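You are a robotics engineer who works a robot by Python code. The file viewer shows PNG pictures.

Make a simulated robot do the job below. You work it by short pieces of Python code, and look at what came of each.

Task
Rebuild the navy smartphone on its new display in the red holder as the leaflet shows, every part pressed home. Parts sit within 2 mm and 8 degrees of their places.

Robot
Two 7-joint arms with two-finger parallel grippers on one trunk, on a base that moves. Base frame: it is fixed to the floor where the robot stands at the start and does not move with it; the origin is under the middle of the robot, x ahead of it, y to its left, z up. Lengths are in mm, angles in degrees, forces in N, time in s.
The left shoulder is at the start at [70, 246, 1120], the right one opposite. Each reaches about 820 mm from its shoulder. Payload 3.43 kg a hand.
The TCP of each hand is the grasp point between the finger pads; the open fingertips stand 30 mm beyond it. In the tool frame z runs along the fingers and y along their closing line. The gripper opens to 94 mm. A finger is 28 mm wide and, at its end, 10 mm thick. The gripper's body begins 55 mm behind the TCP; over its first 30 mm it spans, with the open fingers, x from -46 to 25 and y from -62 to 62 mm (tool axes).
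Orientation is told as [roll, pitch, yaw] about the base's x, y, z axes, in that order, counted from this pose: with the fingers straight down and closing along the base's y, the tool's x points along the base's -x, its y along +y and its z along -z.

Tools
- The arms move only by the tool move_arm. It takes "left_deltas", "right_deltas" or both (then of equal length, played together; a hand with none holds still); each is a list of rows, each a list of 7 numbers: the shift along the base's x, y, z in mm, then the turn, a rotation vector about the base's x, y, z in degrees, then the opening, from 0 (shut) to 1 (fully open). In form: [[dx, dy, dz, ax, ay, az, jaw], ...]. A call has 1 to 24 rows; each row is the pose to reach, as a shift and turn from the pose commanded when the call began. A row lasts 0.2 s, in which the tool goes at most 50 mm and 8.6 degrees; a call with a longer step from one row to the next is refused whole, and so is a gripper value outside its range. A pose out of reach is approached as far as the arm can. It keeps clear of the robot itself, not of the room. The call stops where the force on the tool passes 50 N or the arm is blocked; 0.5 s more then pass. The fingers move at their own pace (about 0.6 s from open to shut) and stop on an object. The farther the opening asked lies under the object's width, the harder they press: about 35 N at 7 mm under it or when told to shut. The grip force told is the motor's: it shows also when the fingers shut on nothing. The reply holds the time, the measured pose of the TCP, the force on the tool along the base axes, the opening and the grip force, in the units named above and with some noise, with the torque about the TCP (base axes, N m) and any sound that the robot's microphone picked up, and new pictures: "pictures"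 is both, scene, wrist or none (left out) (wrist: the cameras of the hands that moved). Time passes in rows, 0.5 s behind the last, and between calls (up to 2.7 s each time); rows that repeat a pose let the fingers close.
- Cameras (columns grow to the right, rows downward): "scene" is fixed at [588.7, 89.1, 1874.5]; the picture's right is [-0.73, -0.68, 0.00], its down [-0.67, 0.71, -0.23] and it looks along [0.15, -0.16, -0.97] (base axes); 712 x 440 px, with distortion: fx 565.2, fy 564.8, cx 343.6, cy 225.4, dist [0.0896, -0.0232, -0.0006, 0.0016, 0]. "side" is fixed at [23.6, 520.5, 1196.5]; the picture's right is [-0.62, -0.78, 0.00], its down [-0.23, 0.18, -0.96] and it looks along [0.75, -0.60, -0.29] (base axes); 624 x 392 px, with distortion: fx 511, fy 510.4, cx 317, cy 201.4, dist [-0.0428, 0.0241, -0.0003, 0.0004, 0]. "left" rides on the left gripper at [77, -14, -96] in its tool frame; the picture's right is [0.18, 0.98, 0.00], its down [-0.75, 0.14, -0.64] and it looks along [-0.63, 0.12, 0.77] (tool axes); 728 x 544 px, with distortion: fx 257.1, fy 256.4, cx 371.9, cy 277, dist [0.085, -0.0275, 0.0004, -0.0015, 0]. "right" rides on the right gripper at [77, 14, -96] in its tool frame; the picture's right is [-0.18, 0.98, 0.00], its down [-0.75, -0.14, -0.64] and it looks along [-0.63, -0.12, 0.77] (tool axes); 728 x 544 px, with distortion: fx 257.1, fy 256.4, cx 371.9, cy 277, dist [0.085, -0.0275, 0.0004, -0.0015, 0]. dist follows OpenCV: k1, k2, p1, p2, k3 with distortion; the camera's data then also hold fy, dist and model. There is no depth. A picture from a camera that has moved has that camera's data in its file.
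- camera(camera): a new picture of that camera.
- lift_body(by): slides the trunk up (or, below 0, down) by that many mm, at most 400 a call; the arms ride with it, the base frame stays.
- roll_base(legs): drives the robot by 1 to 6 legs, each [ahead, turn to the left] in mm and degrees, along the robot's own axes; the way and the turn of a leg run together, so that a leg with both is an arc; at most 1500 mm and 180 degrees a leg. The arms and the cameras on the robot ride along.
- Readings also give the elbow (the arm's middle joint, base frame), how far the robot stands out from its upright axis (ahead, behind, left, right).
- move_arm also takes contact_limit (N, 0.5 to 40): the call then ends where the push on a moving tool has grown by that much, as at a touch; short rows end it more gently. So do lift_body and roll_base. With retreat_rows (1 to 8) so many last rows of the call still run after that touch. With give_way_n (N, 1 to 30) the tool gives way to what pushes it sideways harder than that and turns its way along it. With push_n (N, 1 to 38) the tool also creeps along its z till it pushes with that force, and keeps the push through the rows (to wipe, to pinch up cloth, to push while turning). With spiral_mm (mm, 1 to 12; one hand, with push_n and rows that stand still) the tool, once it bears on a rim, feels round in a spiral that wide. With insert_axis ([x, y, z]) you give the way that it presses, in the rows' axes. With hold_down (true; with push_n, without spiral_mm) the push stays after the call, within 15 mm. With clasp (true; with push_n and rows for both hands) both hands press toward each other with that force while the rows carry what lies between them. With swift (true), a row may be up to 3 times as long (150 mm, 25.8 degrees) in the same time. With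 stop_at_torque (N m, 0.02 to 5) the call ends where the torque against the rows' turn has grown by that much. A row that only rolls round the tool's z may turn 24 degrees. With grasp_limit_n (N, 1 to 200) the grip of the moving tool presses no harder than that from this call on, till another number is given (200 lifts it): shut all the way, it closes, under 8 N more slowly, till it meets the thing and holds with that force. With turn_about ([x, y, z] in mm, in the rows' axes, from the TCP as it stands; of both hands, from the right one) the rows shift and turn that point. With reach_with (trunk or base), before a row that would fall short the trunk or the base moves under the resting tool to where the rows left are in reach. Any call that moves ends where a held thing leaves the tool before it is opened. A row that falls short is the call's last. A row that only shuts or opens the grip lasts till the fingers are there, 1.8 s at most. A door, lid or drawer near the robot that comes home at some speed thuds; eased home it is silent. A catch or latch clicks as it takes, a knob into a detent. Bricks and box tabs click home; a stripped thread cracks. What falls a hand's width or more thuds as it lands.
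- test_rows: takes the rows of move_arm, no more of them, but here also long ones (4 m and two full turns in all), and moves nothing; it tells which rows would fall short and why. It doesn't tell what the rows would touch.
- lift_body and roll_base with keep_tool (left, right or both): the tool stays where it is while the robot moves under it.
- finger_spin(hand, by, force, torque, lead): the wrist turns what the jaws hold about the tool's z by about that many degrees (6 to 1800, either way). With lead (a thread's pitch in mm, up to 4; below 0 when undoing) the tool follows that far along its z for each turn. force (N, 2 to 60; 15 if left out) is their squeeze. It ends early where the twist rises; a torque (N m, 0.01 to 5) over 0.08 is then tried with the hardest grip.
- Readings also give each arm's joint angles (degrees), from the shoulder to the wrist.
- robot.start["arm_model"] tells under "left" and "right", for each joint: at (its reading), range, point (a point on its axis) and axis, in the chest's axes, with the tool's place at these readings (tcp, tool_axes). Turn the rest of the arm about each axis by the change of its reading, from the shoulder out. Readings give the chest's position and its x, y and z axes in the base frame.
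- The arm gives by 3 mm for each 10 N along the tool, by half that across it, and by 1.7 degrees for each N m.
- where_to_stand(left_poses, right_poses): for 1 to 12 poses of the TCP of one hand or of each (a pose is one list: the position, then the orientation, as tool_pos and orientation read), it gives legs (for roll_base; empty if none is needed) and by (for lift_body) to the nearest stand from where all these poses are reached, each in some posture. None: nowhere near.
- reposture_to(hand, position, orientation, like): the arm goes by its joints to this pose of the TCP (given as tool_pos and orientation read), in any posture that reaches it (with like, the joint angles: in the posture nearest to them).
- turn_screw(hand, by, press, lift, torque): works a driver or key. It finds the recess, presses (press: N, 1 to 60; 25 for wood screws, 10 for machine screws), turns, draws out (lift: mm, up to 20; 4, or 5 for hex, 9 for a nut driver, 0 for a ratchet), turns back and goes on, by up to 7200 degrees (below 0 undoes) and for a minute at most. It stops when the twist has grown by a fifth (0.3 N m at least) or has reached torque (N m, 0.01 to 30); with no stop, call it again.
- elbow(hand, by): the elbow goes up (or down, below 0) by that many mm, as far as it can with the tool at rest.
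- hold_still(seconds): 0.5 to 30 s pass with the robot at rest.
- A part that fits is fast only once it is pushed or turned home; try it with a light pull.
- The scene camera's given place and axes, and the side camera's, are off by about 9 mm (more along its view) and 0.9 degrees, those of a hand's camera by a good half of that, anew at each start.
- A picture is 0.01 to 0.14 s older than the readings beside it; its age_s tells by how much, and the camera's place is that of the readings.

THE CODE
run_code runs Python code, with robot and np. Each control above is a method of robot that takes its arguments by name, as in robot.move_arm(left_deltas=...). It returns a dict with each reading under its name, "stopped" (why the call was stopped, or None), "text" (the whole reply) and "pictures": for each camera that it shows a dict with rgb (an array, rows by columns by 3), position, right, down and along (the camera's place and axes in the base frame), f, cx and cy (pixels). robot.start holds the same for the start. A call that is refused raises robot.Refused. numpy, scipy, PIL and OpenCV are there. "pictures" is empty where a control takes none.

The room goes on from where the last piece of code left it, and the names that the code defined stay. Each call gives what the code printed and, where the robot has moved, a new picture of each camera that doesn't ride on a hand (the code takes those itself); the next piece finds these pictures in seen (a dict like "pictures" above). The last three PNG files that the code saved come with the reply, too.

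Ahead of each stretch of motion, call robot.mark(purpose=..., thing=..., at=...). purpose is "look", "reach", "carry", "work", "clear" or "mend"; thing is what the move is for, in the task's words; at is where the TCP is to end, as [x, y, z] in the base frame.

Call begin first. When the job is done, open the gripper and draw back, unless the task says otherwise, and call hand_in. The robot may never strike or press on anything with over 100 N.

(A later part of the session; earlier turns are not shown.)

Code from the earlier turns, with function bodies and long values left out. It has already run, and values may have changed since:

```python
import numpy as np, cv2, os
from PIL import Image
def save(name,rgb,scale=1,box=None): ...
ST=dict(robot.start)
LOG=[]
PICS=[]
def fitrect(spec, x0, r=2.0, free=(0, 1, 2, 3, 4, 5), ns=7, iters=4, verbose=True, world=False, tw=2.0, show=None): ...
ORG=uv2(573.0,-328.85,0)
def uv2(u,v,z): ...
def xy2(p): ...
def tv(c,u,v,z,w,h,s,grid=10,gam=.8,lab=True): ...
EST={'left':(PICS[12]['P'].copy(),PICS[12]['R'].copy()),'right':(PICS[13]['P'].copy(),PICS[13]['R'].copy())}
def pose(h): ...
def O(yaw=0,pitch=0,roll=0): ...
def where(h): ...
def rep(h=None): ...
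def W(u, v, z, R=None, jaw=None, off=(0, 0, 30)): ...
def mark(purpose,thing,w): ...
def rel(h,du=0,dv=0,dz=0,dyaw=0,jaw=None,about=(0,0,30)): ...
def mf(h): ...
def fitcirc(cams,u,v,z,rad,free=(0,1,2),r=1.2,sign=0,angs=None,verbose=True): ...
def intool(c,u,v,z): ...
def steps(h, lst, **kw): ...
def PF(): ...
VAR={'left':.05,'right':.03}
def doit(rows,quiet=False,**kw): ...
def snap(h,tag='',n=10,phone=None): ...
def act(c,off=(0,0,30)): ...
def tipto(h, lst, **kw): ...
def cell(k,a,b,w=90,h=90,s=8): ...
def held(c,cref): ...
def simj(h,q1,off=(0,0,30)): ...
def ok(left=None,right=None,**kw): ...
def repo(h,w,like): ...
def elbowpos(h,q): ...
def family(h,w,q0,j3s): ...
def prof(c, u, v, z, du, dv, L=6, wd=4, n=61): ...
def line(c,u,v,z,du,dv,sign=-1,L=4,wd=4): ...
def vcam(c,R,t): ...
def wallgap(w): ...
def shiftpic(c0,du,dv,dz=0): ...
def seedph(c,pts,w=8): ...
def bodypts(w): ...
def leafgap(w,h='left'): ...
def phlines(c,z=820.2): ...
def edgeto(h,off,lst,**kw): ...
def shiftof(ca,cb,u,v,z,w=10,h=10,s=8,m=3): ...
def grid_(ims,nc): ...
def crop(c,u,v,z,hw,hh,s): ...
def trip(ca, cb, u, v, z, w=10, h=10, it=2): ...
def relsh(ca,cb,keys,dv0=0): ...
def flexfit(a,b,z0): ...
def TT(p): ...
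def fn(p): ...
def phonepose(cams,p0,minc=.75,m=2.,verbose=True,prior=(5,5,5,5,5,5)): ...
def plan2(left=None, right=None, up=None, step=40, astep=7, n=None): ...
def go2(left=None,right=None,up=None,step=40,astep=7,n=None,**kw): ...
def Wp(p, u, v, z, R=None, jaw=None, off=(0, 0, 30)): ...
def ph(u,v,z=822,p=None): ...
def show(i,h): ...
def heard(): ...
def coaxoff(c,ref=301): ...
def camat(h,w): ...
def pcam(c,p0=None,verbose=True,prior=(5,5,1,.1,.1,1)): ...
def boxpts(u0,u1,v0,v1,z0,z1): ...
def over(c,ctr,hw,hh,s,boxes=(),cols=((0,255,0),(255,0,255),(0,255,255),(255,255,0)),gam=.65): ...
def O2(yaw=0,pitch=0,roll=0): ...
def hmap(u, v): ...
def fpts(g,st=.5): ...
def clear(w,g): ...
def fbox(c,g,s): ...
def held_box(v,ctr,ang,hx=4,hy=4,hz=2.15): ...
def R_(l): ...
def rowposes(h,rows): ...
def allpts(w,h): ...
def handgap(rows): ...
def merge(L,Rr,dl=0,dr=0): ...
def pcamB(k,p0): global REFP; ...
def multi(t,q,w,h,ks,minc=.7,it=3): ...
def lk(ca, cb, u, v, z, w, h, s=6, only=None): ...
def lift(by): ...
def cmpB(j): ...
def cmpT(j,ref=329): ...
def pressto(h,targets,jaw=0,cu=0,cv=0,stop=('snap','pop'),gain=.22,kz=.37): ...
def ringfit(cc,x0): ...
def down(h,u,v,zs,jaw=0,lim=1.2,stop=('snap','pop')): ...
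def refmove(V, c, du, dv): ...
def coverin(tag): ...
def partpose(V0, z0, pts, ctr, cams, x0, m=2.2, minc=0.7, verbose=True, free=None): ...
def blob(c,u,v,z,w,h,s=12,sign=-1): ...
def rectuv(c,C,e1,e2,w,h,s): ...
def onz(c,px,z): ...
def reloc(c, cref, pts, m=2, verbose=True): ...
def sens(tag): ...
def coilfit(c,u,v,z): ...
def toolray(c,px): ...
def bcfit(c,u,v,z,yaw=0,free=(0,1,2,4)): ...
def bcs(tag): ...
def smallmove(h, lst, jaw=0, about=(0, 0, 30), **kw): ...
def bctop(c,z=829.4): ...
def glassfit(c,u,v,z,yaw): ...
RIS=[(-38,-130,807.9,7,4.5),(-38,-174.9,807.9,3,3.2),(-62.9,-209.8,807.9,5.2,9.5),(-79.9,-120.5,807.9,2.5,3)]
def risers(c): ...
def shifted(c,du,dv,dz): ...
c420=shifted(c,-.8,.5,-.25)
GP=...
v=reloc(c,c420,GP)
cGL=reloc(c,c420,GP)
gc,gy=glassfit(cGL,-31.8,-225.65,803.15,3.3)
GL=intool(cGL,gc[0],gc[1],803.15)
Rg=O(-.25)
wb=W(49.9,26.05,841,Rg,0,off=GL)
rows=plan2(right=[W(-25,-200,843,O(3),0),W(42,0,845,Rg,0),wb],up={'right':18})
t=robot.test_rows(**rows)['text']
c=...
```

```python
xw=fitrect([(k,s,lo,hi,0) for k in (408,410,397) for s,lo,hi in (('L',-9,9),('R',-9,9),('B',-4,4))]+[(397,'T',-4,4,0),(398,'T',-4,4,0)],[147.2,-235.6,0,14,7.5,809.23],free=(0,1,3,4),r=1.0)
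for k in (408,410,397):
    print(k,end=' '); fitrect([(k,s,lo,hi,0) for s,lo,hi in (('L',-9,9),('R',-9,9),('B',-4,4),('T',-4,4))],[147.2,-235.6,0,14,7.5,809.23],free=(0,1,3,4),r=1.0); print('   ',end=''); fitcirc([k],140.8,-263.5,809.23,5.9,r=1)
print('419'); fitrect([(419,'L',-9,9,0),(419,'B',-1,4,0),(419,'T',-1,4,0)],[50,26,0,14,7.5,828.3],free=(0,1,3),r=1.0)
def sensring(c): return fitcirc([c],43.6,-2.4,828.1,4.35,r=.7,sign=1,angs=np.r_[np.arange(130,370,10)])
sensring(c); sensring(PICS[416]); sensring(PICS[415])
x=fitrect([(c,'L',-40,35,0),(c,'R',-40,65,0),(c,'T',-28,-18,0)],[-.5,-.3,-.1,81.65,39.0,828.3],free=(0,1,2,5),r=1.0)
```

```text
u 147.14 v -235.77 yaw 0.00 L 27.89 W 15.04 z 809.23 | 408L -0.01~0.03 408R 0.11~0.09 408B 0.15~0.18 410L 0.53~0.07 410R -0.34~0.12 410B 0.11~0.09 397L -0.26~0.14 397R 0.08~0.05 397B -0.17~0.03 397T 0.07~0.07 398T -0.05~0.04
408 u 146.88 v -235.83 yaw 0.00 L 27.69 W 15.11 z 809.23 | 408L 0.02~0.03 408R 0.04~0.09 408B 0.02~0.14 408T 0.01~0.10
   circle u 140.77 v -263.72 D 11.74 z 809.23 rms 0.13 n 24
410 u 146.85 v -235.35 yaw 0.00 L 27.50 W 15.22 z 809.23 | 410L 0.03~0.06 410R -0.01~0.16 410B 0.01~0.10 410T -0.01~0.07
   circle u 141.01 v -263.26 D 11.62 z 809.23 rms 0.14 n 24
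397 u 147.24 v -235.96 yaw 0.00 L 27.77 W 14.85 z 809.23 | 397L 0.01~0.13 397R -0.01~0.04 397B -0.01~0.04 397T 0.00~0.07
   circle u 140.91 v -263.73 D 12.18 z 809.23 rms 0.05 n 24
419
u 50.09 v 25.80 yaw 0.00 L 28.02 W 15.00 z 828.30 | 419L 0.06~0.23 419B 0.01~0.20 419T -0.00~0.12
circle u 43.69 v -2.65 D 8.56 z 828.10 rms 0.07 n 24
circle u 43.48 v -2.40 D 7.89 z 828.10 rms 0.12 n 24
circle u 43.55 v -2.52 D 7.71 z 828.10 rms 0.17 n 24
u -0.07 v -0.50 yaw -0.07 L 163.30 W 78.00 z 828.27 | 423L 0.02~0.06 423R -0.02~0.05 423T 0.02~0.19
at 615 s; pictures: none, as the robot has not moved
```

```python
c423=c; EST['right']=(c['P'].copy(),c['R'].copy()); VAR['right']=.1
t=act(c); d=np.array([50.0,25.4])-act(c,GL)[:2]
tipto('right',[(t[0]+d[0],t[1]+d[1],z,0) for z in (833.5,830,828.9)],quiet=True)
def gls(tag):
    c=snap('right',tag); x=fitrect([(c,'L',-40,30,0),(c,'R',-40,65,0)],[-.2,-.5,-.07,81.65,39.0,828.3],free=(1,2,5),r=1.0)
    s=shiftof(c423,c,41,-5,828.1,9,9); print('sensor shift',s,'glass',act(c,GL),'tip',act(c),'-> rel', (act(c,GL)[:2]-[50+s[0],25.4+(x[1]+.5)+50*np.radians(x[2]+.07)]).round(2))
    save('b.png',tv(c,45,12,830.5,70,70,12,gam=.6,grid=5)); return c
c=gls('glass low')
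```

```text
pic 424 right glass low table feat 8 med 0.08 d [-0.09 -0.25  0.13] [ 0.   -0.02 -0.02] vs est [ 0.95 -0.1   0.38]
   tip [ 51.54  25.15 829.31] ori [ 0.19  0.02 -0.15]
   cmd tip [ 51.05  25.2  829.11] ori [ 0.19  0.01 -0.17] g 0.48
u -0.20 v -0.38 yaw -0.16 L 163.30 W 78.00 z 827.99 | 424L 0.02~0.06 424R -0.01~0.03
sensor shift [0.22, 0.16, 0.94] glass [ 51.03  25.33 832.64] tip [ 51.54  25.15 829.31] -> rel [ 0.81 -0.11]
at 616 s; pictures: scene, side, b.png
```

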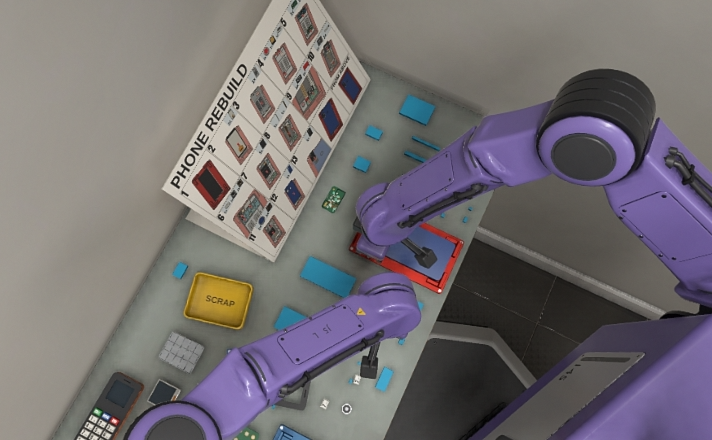

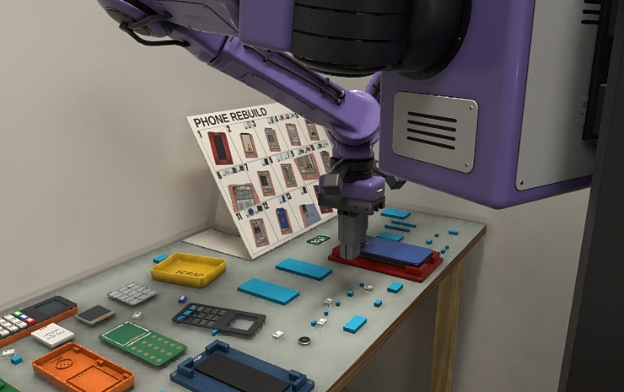

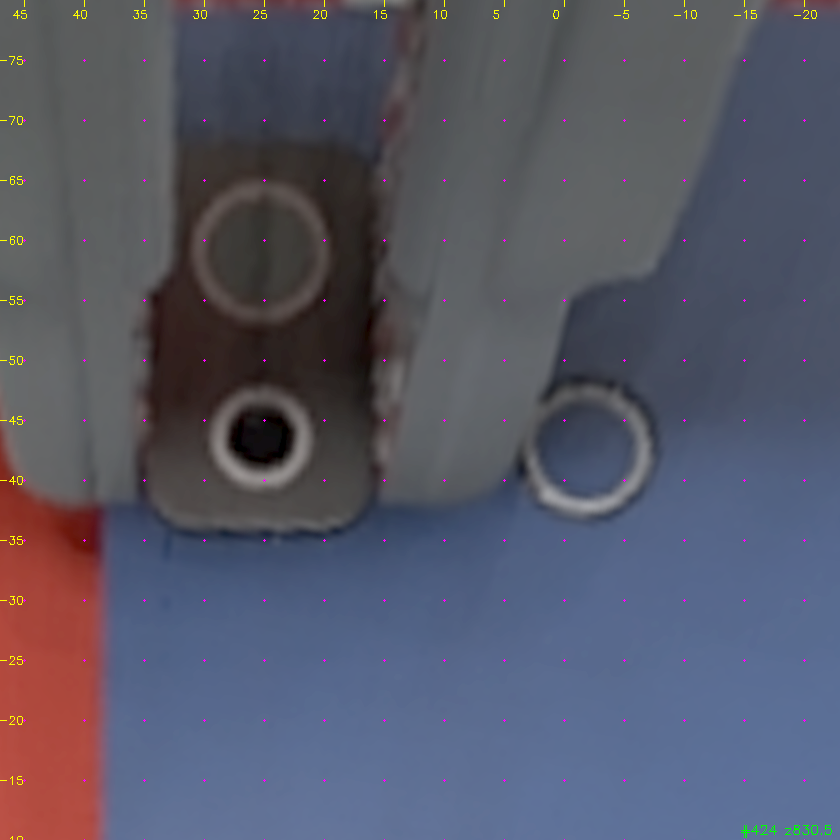

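```python
steps('right',[(-.65,.1,-.9,0)]+[(-.65,.1,-1.6,0)]*3,quiet=True); print(mf('right'),heard()); c=gls('glass lower')
```

```text
[-0.28  0.04  1.02] []
pic 425 right glass lower table feat 8 med 0.12 d [-0.24 -0.43  0.32] [-0.02 -0.03 -0.03] vs est [1.42 0.1  0.38]
   tip [ 51.92  25.46 827.9 ] ori [ 0.22  0.01 -0.24]
   cmd tip [ 50.97  25.38 827.65] ori [ 0.2   0.01 -0.19] g 0.33
u -0.20 v -0.09 yaw -0.27 L 163.30 W 78.00 z 828.36 | 425L 0.02~0.07 425R -0.01~0.05
sensor shift [0.68, 0.26, 0.94] glass [ 51.41  25.63 831.23] tip [ 51.92  25.46 827.9 ] -> rel [ 0.73 -0.  ]
at 617 s; pictures: scene, side, b.png
```

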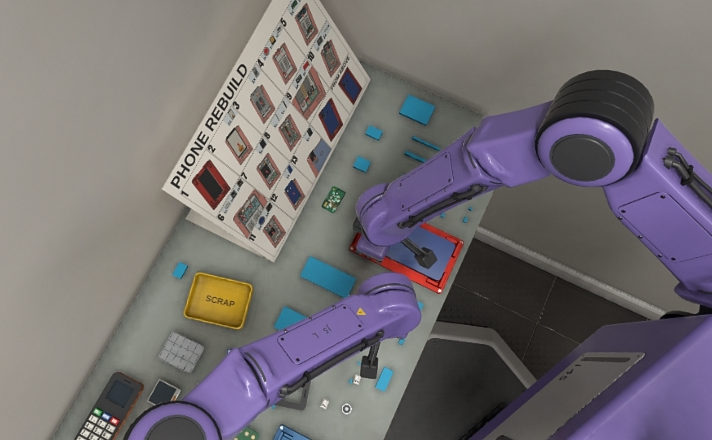

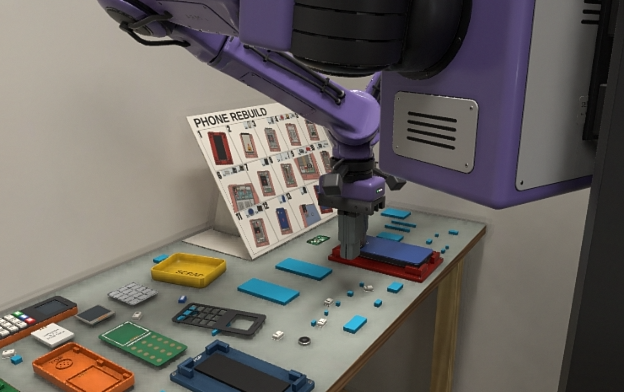

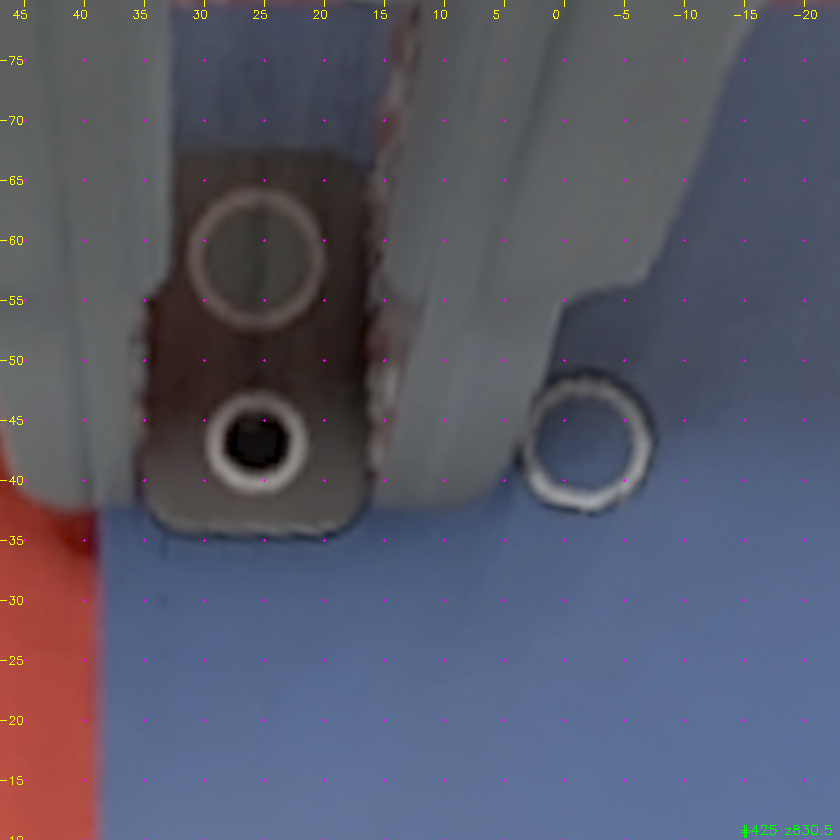

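```python
steps('right',[(0,0,.6,0),(-.65,0,.6,0)]+[(-.65,0,.2,0)]*3,quiet=True); print(mf('right'),heard()); c=gls('glass lower 2')
```

```text
[0.22 0.5  0.52] []
pic 426 right glass lower 2 table feat 8 med 0.09 d [-0.3  -0.38 -0.08] [-0.   -0.   -0.04] vs est [ 0.74 -0.29  0.08]
   tip [ 51.13  25.11 827.93] ori [ 0.24 -0.04 -0.21]
   cmd tip [ 50.56  25.31 827.87] ori [ 0.22 -0.01 -0.19] g 0.26
u -0.20 v -0.15 yaw -0.22 L 163.30 W 78.00 z 828.21 | 426L 0.02~0.06 426R -0.02~0.05
sensor shift [0.32, 0.33, 0.94] glass [ 50.61  25.29 831.26] tip [ 51.13  25.11 827.93] -> rel [ 0.29 -0.33]
at 618 s; pictures: scene, side, b.png
```

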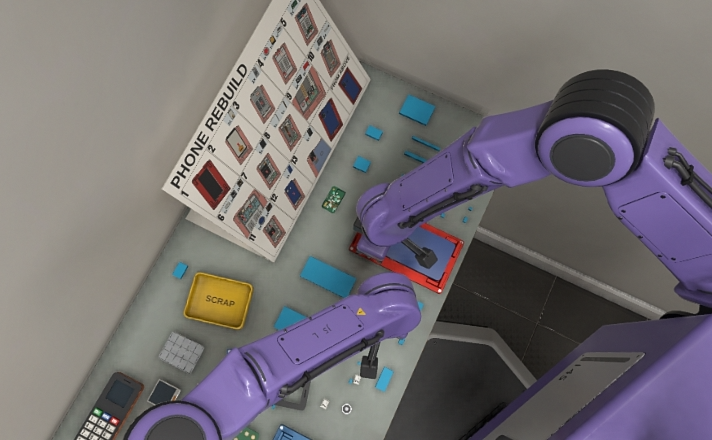

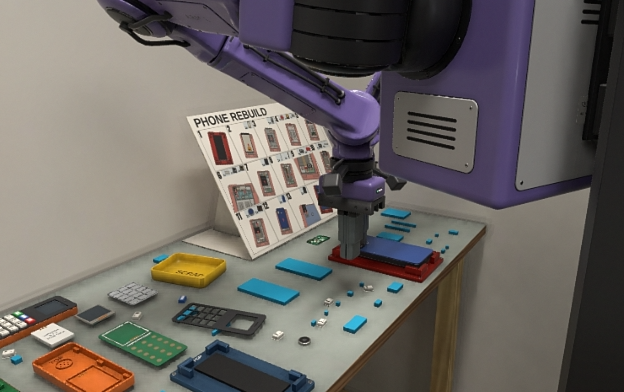

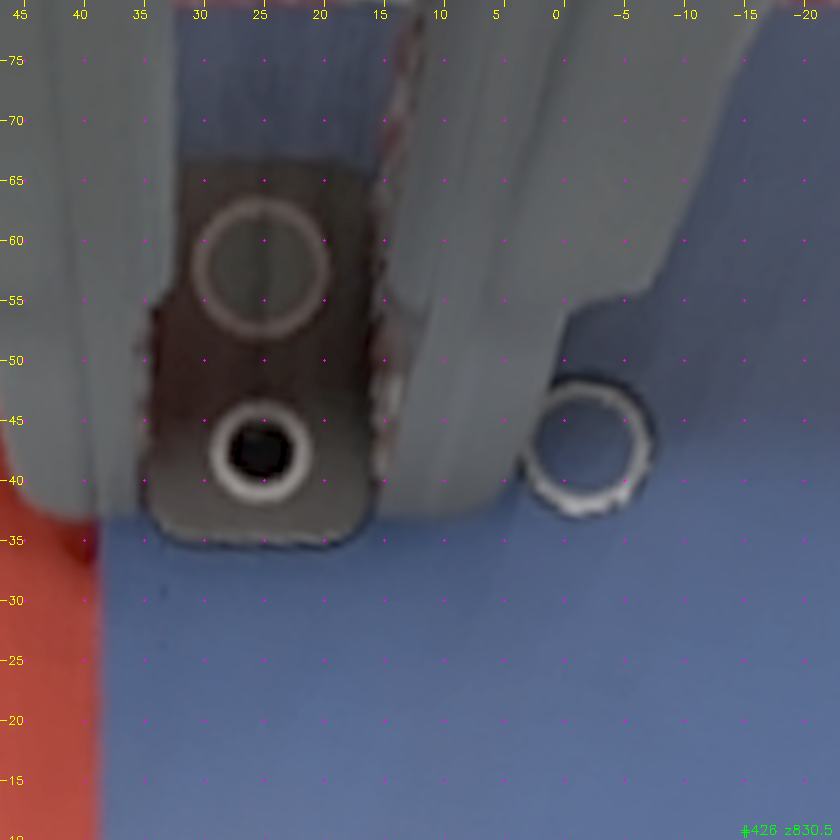

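```python
mark('clear','camera glass',rel('right',-.25,.3,.15))
steps('right',[(-.25,.3,.2,0),(-.25,.3,.15,0),(-.25,.3,.15,23),(-.25,.3,.15,23),(-.25,.3,.15,23)],quiet=True); rep('right'); print(mf('right'),heard()); c=gls('glass let go')
for z in (829.5,830.7,831.3): glassfit(c,50.3,25.5,z,0)
```

```text
right tip [ 50.32  25.62 828.  ] ori [ 0.21 -0.01 -0.18] | read tip [ 50.57  25.94 827.43] F [ 0.1 -0.3 -0.4] T [-0.03  0.01 -0.04] open 22.4 grip 0.0 q [116, -10, 28, 97, -38, -34, 47] elb [-105, -70, 1331]
  t 619.2 stopped: None chest z 1226.1 ["right joints allow a turn about the tool's z of: [60.0, -250.0]"]
[ 0.27  0.19 -0.23] []
pic 427 right glass let go table feat 8 med 0.09 d [-0.24 -0.31 -0.01] [-0.   -0.01 -0.03] vs est [ 0.38  0.05 -0.56]
   tip [ 50.7   25.67 827.44] ori [ 0.19 -0.02 -0.17]
   cmd tip [ 50.4   25.63 827.88] ori [ 0.21 -0.01 -0.17] g 0.22
u -0.20 v -0.41 yaw -0.18 L 163.30 W 78.00 z 828.11 | 427L 0.02~0.06 427R -0.01~0.04
sensor shift [0.37, 0.09, 0.95] glass [ 50.19  25.84 830.77] tip [ 50.7   25.67 827.44] -> rel [-0.18  0.44]
circle u 57.92 v 25.22 D 11.53 z 829.50 rms 0.06 n 24
circle u 42.51 v 25.27 D 8.21 z 829.50 rms 0.04 n 24
glass [51.42 25.24] yaw -0.16 span 15.41
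circle u 57.11 v 25.29 D 11.42 z 830.70 rms 0.06 n 24
circle u 41.84 v 25.33 D 8.14 z 830.70 rms 0.04 n 24
glass [50.61 25.31] yaw -0.16 span 15.27
circle u 56.70 v 25.32 D 11.37 z 831.30 rms 0.06 n 24
circle u 41.50 v 25.36 D 8.10 z 831.30 rms 0.04 n 24
glass [50.2  25.34] yaw -0.16 span 15.20
at 619 s; pictures: scene, side, b.png
```

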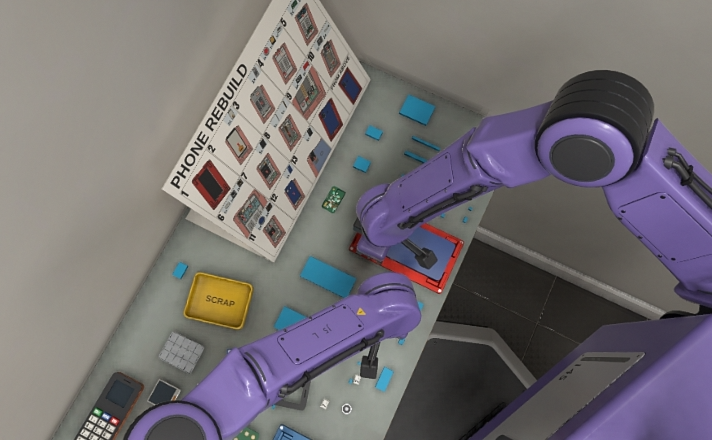

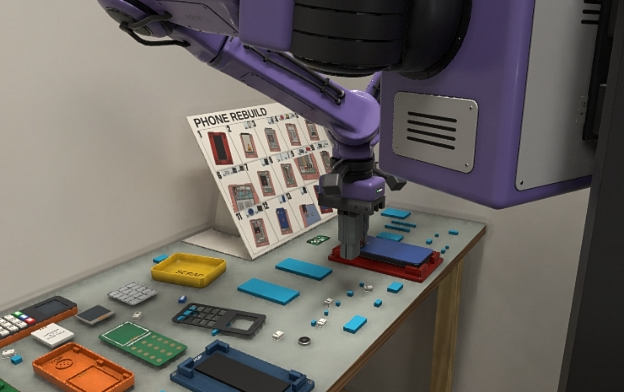

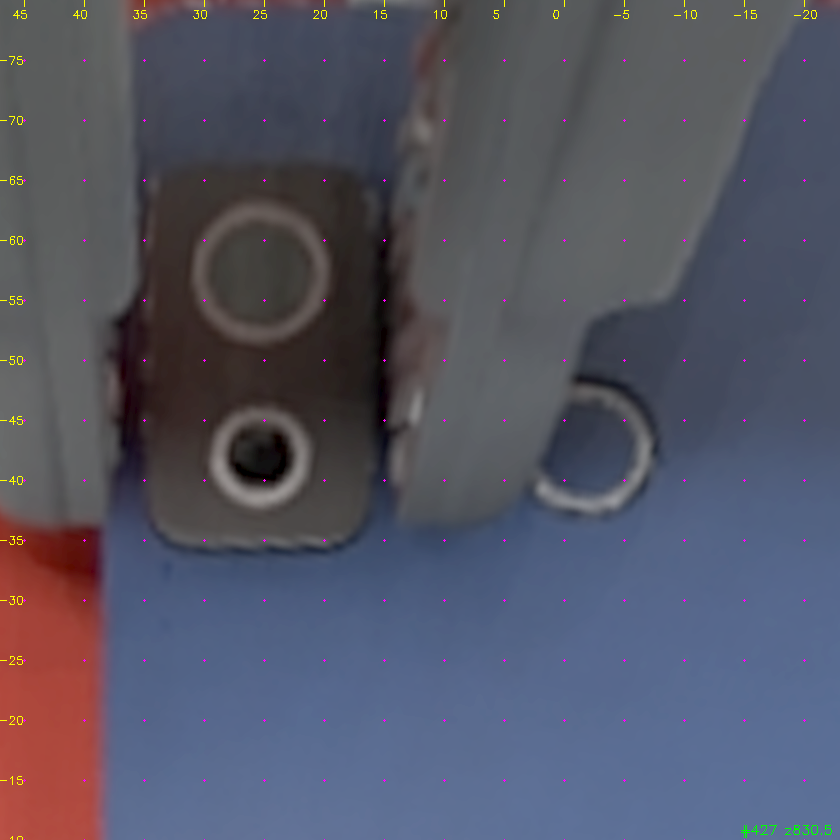

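```python
mark('work','camera glass',W(50.2,25.3,829))
tipto('right',[(50.4,25.6,831.5,23),(50.4,25.6,834.5,23),(50.2,25.2,835,0),(50.2,25.2,834.5,0),(50.2,25.2,833,0)]+[(50.2,25.2,832.2,0)]*3,quiet=True,grasp_limit_n=30); rep('right'); print(mf('right'),heard())
c=snap('right','glass pre-press')
t=xy2(pose('right')[0]+pose('right')[1]@[0,0,30])
down('right',t[0],t[1],[830.3,829.6,829.0,828.5])
if not heard(): hs=pressto('right',(2.3,3.2,4.2),0)
show(-1,'right'); c=snap('right','glass pressed')
```

```text
right tip [ 50.22  25.19 832.19] ori [ 0.21 -0.02 -0.17] | read tip [ 50.9   24.93 831.99] F [ 0.5 -1.2 -0.4] T [-0.01  0.03 -0.01] open 0.0 grip 0.2 q [117, -9, 28, 98, -38, -34, 47] elb [-106, -70, 1332]
  t 621.7 stopped: None chest z 1226.1 ["right joints allow a turn about the tool's z of: [60.0, -250.0]"]
[-0.07 -0.23  0.03] []
pic 428 right glass pre-press table feat 8 med 0.09 d [-0.32 -0.37  0.06] [-0.   -0.01 -0.04] vs est [ 0.44 -0.43 -0.31]
   tip [ 50.66  24.78 831.89] ori [ 0.23 -0.03 -0.16]
   cmd tip [ 50.31  25.11 832.14] ori [ 0.21 -0.02 -0.17] g 0.19
830.3 tip [ 50.32  25.11 830.31] ori [ 0.21 -0.02 -0.17] [-0.3  -0.17  0.06] []
829.6 tip [ 50.32  25.13 829.59] ori [ 0.21 -0.02 -0.17] [-0.23  0.1   1.61] []
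2.3 tip [ 50.33  25.14 829.35] ori [ 0.21 -0.02 -0.16] [-0.03  0.39  1.8 ] []
3.2 tip [ 50.35  25.16 828.86] ori [ 0.21 -0.03 -0.16] [0.16 0.03 2.39] []
4.2 tip [ 50.38  25.19 828.2 ] ori [ 0.21 -0.03 -0.16] [1.14 0.42 3.69] ['heard: snap']
-1 625.8 tip [ 51.3  26.2 829.4] cnr [ 37.2  16.2 829.3] [ 0.3  -0.1  -0.16] F [1.2 0.7 3.5] mean [1.14 0.42 3.69] T [0.04 0.04 0.05] 0.0 None ['heard: snap']
pic 429 right glass pressed table feat 8 med 0.09 d [-0.38 -0.47 -0.5 ] [ 0.02  0.03 -0.04] vs est [0.51 0.27 1.  ]
   tip [ 50.94  25.48 829.2 ] ori [ 0.26 -0.12 -0.23]
   cmd tip [ 50.39  25.2  828.18] ori [ 0.21 -0.03 -0.16] g 0.05
at 626 s; pictures: scene, side
```

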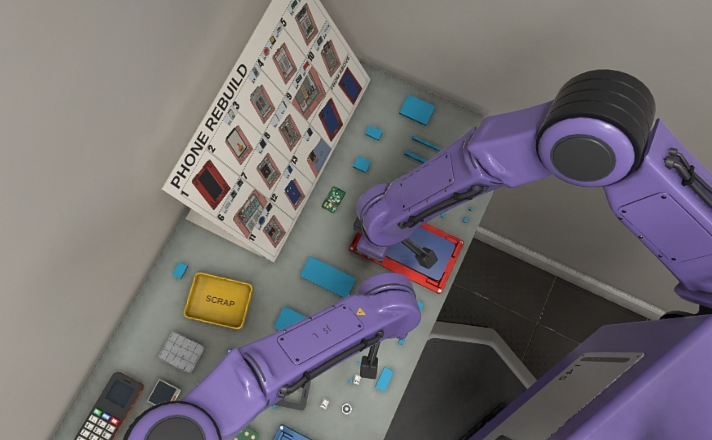

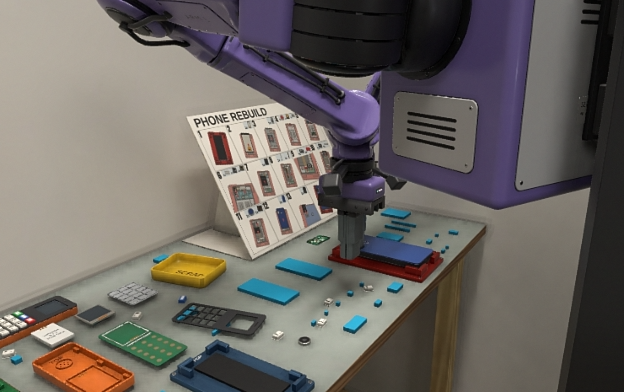

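```python
wE=W(10,-85,885,O(0),70)
mark('clear','camera glass',wE)
r=steps('right',[(.2,.05,z,0) for z in (.4,.8,1.2,1.6,2.2,4,9,16)],quiet=True); print(heard(),where('right'))
c=snap('right','glass after'); 
rows=plan2(right=[W(35,-25,862,O(0),30),wE],left=[W(-10,175,900,O(-90),70)]); print(handgap(rows)); t=robot.test_rows(**rows)['text']; print(t)
if 'every row' in t and not any('pop' in h for h in heard()):
    r=doit(rows,grasp_limit_n=200); print(heard()); c=snap('right','finished phone'); cl=snap('left','finished left')
    save('a.png',c['rgb'],2); save('b.png',tv(c,0,0,828.5,110,190,6,gam=.6)); save('c.png',cl['rgb'],2)
```

```text
[] tip [ 50.59  25.27 844.22] ori [ 0.21 -0.03 -0.17]
pic 430 right glass after table feat 8 med 0.07 d [-0.32 -0.59 -0.14] [ 0.    0.01 -0.04] vs est [-0.28  0.08  0.83]
   tip [ 50.33  25.34 845.05] ori [ 0.2  -0.06 -0.23]
   cmd tip [ 50.53  25.29 844.42] ori [ 0.21 -0.04 -0.19] g 0.24
[30, 66, 105, 140, 152]
every row is in reach
left tip [ -9.95 175.04 900.05] ori [  0.03  -0.   -90.01] | read tip [ -9.57 175.44 900.46] F [0.1 0.4 0.2] T [-0.02 -0.   -0.01] open 69.7 grip 0.1 q [106, 30, 55, 131, -77, -72, 54] elb [128, 433, 1288]
  t 629.5 stopped: None chest z 1227.8 ["left joints allow a turn about the tool's z of: [230.0, -120.0]", "right joints allow a turn about the tool's z of: [160.0, -240.0]"]
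right tip [  9.95 -84.85 884.96] ori [-0.01 -0.03 -0.  ] | read tip [  9.71 -83.96 884.74] F [-0.9  0.2 -0.7] T [-0.03  0.01 -0.01] open 70.1 grip 0.1 q [128, 9, 22, 111, -41, -35, 36] elb [-166, -148, 1383]
  t 629.5 stopped: None chest z 1227.8 ["left joints allow a turn about the tool's z of: [230.0, -120.0]", "right joints allow a turn about the tool's z of: [160.0, -240.0]"]
[]
pic 431 FEW FEATURES 1
   tip [  9.76 -84.17 884.52] ori [-0.08 -0.23 -0.05]
   cmd tip [  9.81 -84.43 884.7 ] ori [-0.03 -0.09 -0.02] g 0.60
pic 432 left finished left table feat 38 med 0.12 d [ 0.5  -0.49  0.16] [ 0.01  0.02 -0.03] vs est [ 0.68 -0.45  0.44]
   tip [ -9.17 174.6  900.49] ori [  0.21   0.   -90.07]
   cmd tip [ -9.58 174.82 900.27] ori [  0.08  -0.   -90.02] g 0.51
at 630 s; pictures: scene, side, a.png, b.png, c.png
```

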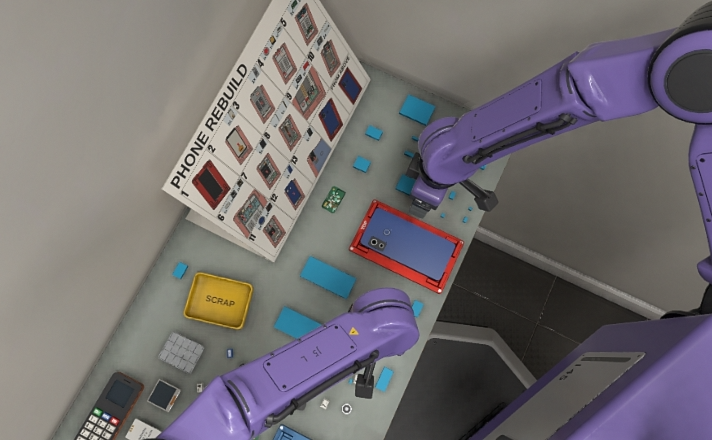

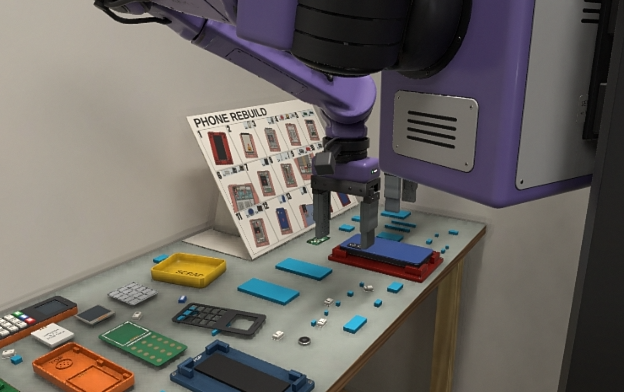

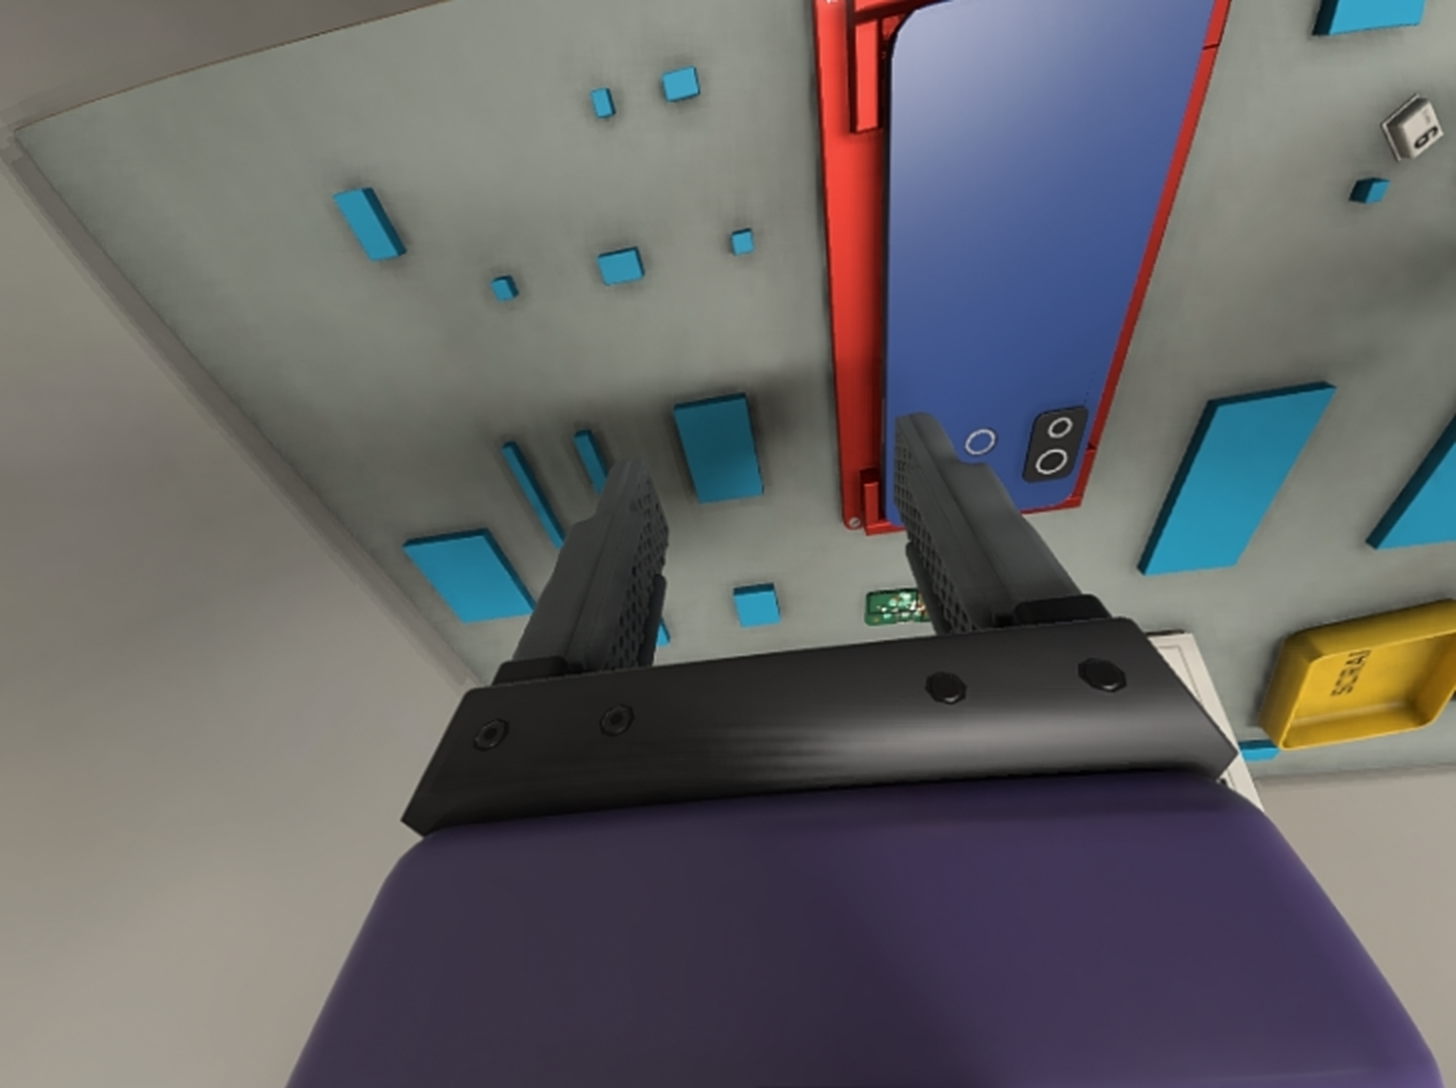

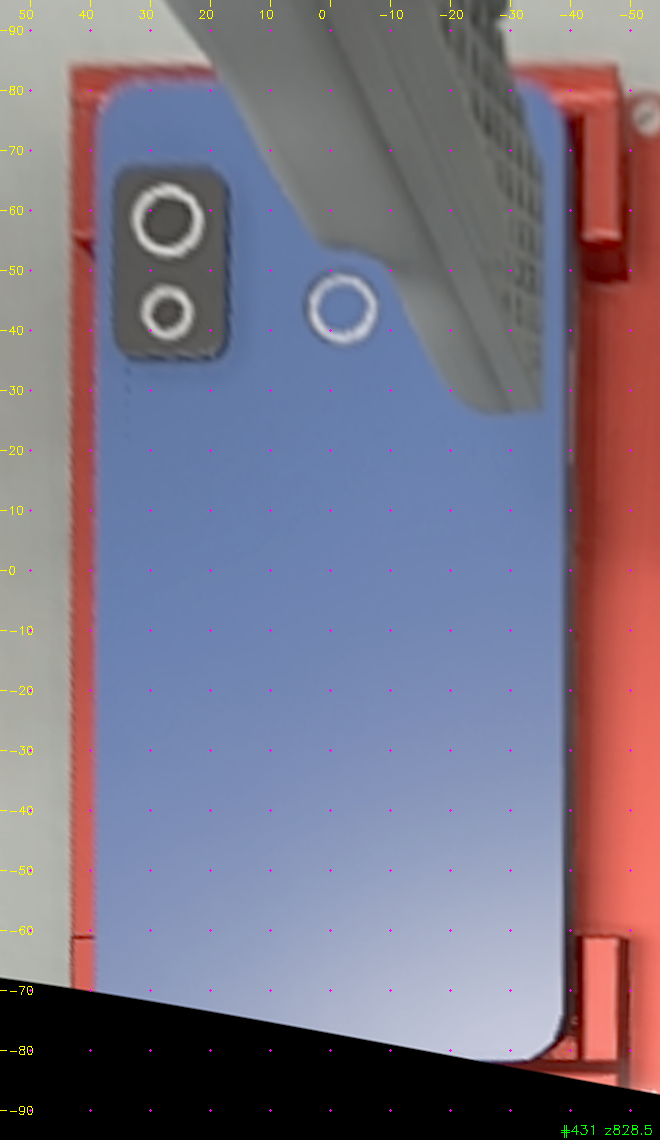

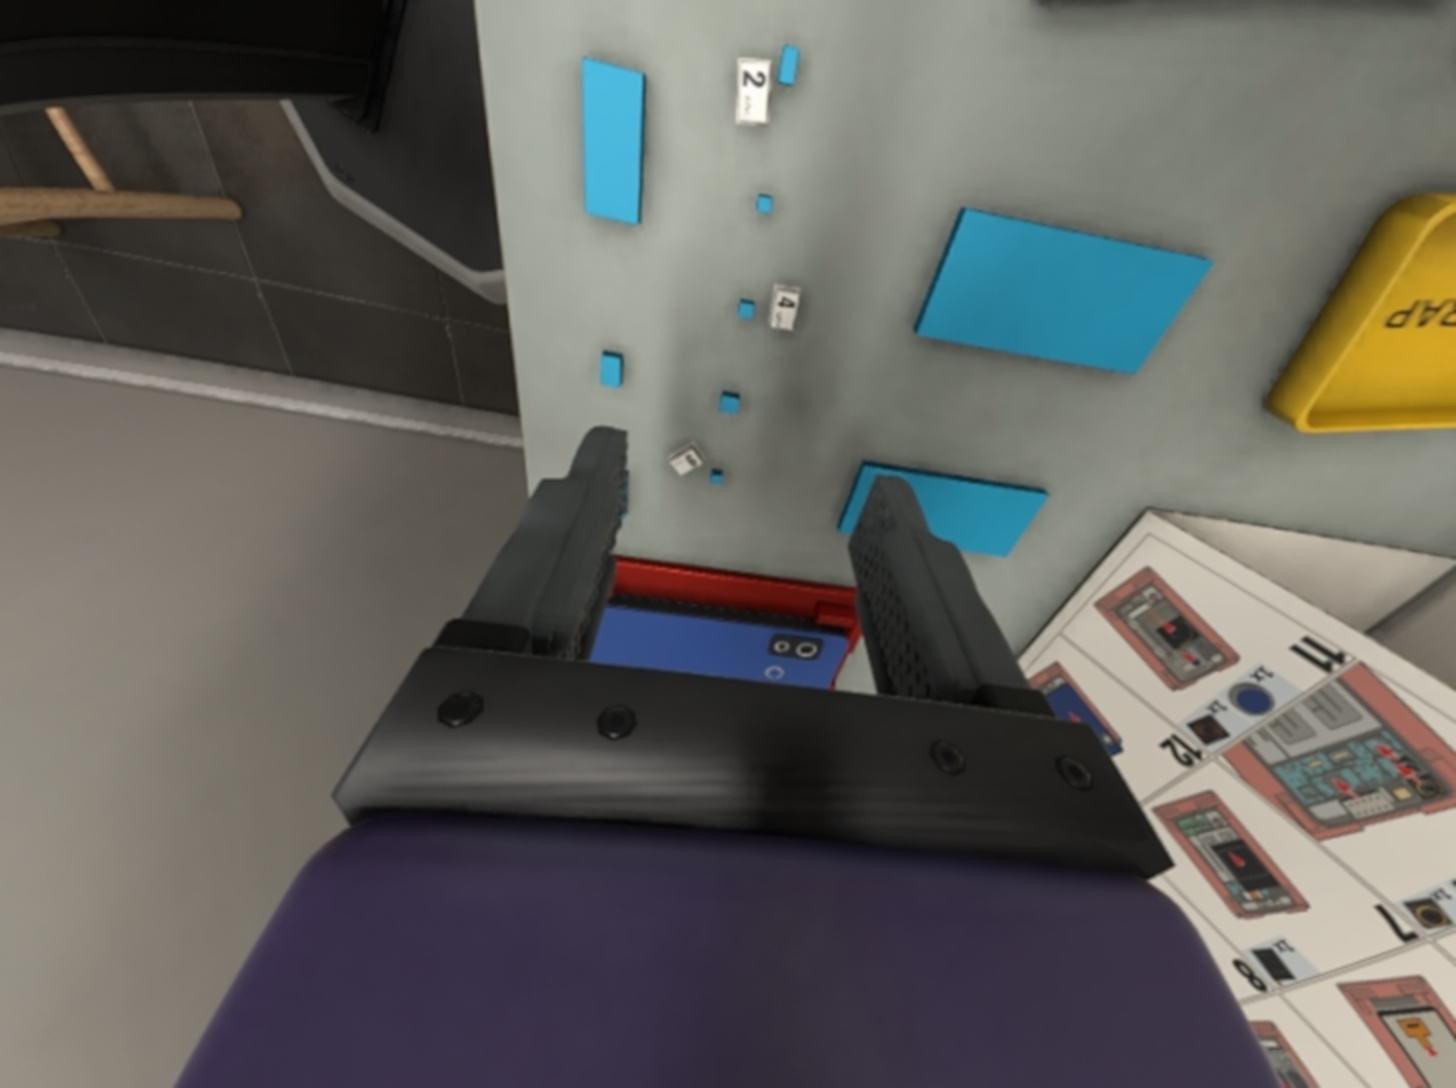

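```python
print([(r['time_s'],l) for r in LOG if r.get('time_s',0)>580 for l in r['text'].split('\n') if 'heard' in l])
A=PICS[431]; B=PICS[432]; C=PICS[430]
print('sensor',fitcirc([A,B],43.6,-2.2,828.2,4.9,r=1.2,free=(0,1,2,3),sign=-1).round(2), trip(A,B,43.6,-2,828.2,14,14))
print('glass',trip(A,B,57.5,26.2,830,14,14),trip(A,B,42,26.2,830,11,11))
vA=reloc(A,C,[(43.6,-2.4,828.2,14,14),(-38,-130,807.9,20,14),(-40,45,812,8,8)]); 
for z in (829.9,831.2): glassfit(vA,50.3,25.6,z,0)
s0=robot.start['pictures']['scene']['rgb']; s1=robot.camera(camera='scene')['pictures']['scene']['rgb']
save('a.png',np.vstack([np.array(Image.fromarray(s).resize((1424,880),Image.LANCZOS)) for s in (s0,s1)]))
rowsL=[np.hstack([cell(k1,-116,b,170,86,5),cell(k2,85,b,250,86,5)]) for k1,k2,b in ((6,7,-68),(8,9,17),(10,11,102))]
im=np.vstack(rowsL); save('b.png',im,0.92)
```

```text
[(581.3, 'heard: snap'), (606.2, 'heard: snap'), (625.8, 'heard: snap')]
circle u 43.57 v -2.01 D 11.69 z 828.27 rms 0.34 n 48
sensor [ 43.57  -2.01   5.84 828.27] ([43.36, -1.95, 828.03], 0.63, 0.2)
glass ([57.1, 25.97, 830.4], 0.74, 0.1) ([41.52, 26.01, 830.31], 0.72, 0.2)
reloc [ 0.29  0.52 -0.93] n 2 rms 0.18
circle u 56.90 v 26.25 D 11.44 z 829.90 rms 0.12 n 24
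circle u 41.74 v 26.33 D 8.35 z 829.90 rms 0.10 n 24
glass [50.4  26.28] yaw -0.31 span 15.15
circle u 56.00 v 25.54 D 11.37 z 831.20 rms 0.12 n 24
circle u 40.95 v 25.62 D 8.29 z 831.20 rms 0.10 n 24
glass [49.5  25.57] yaw -0.31 span 15.05
at 630 s; pictures: a.png, b.png
```

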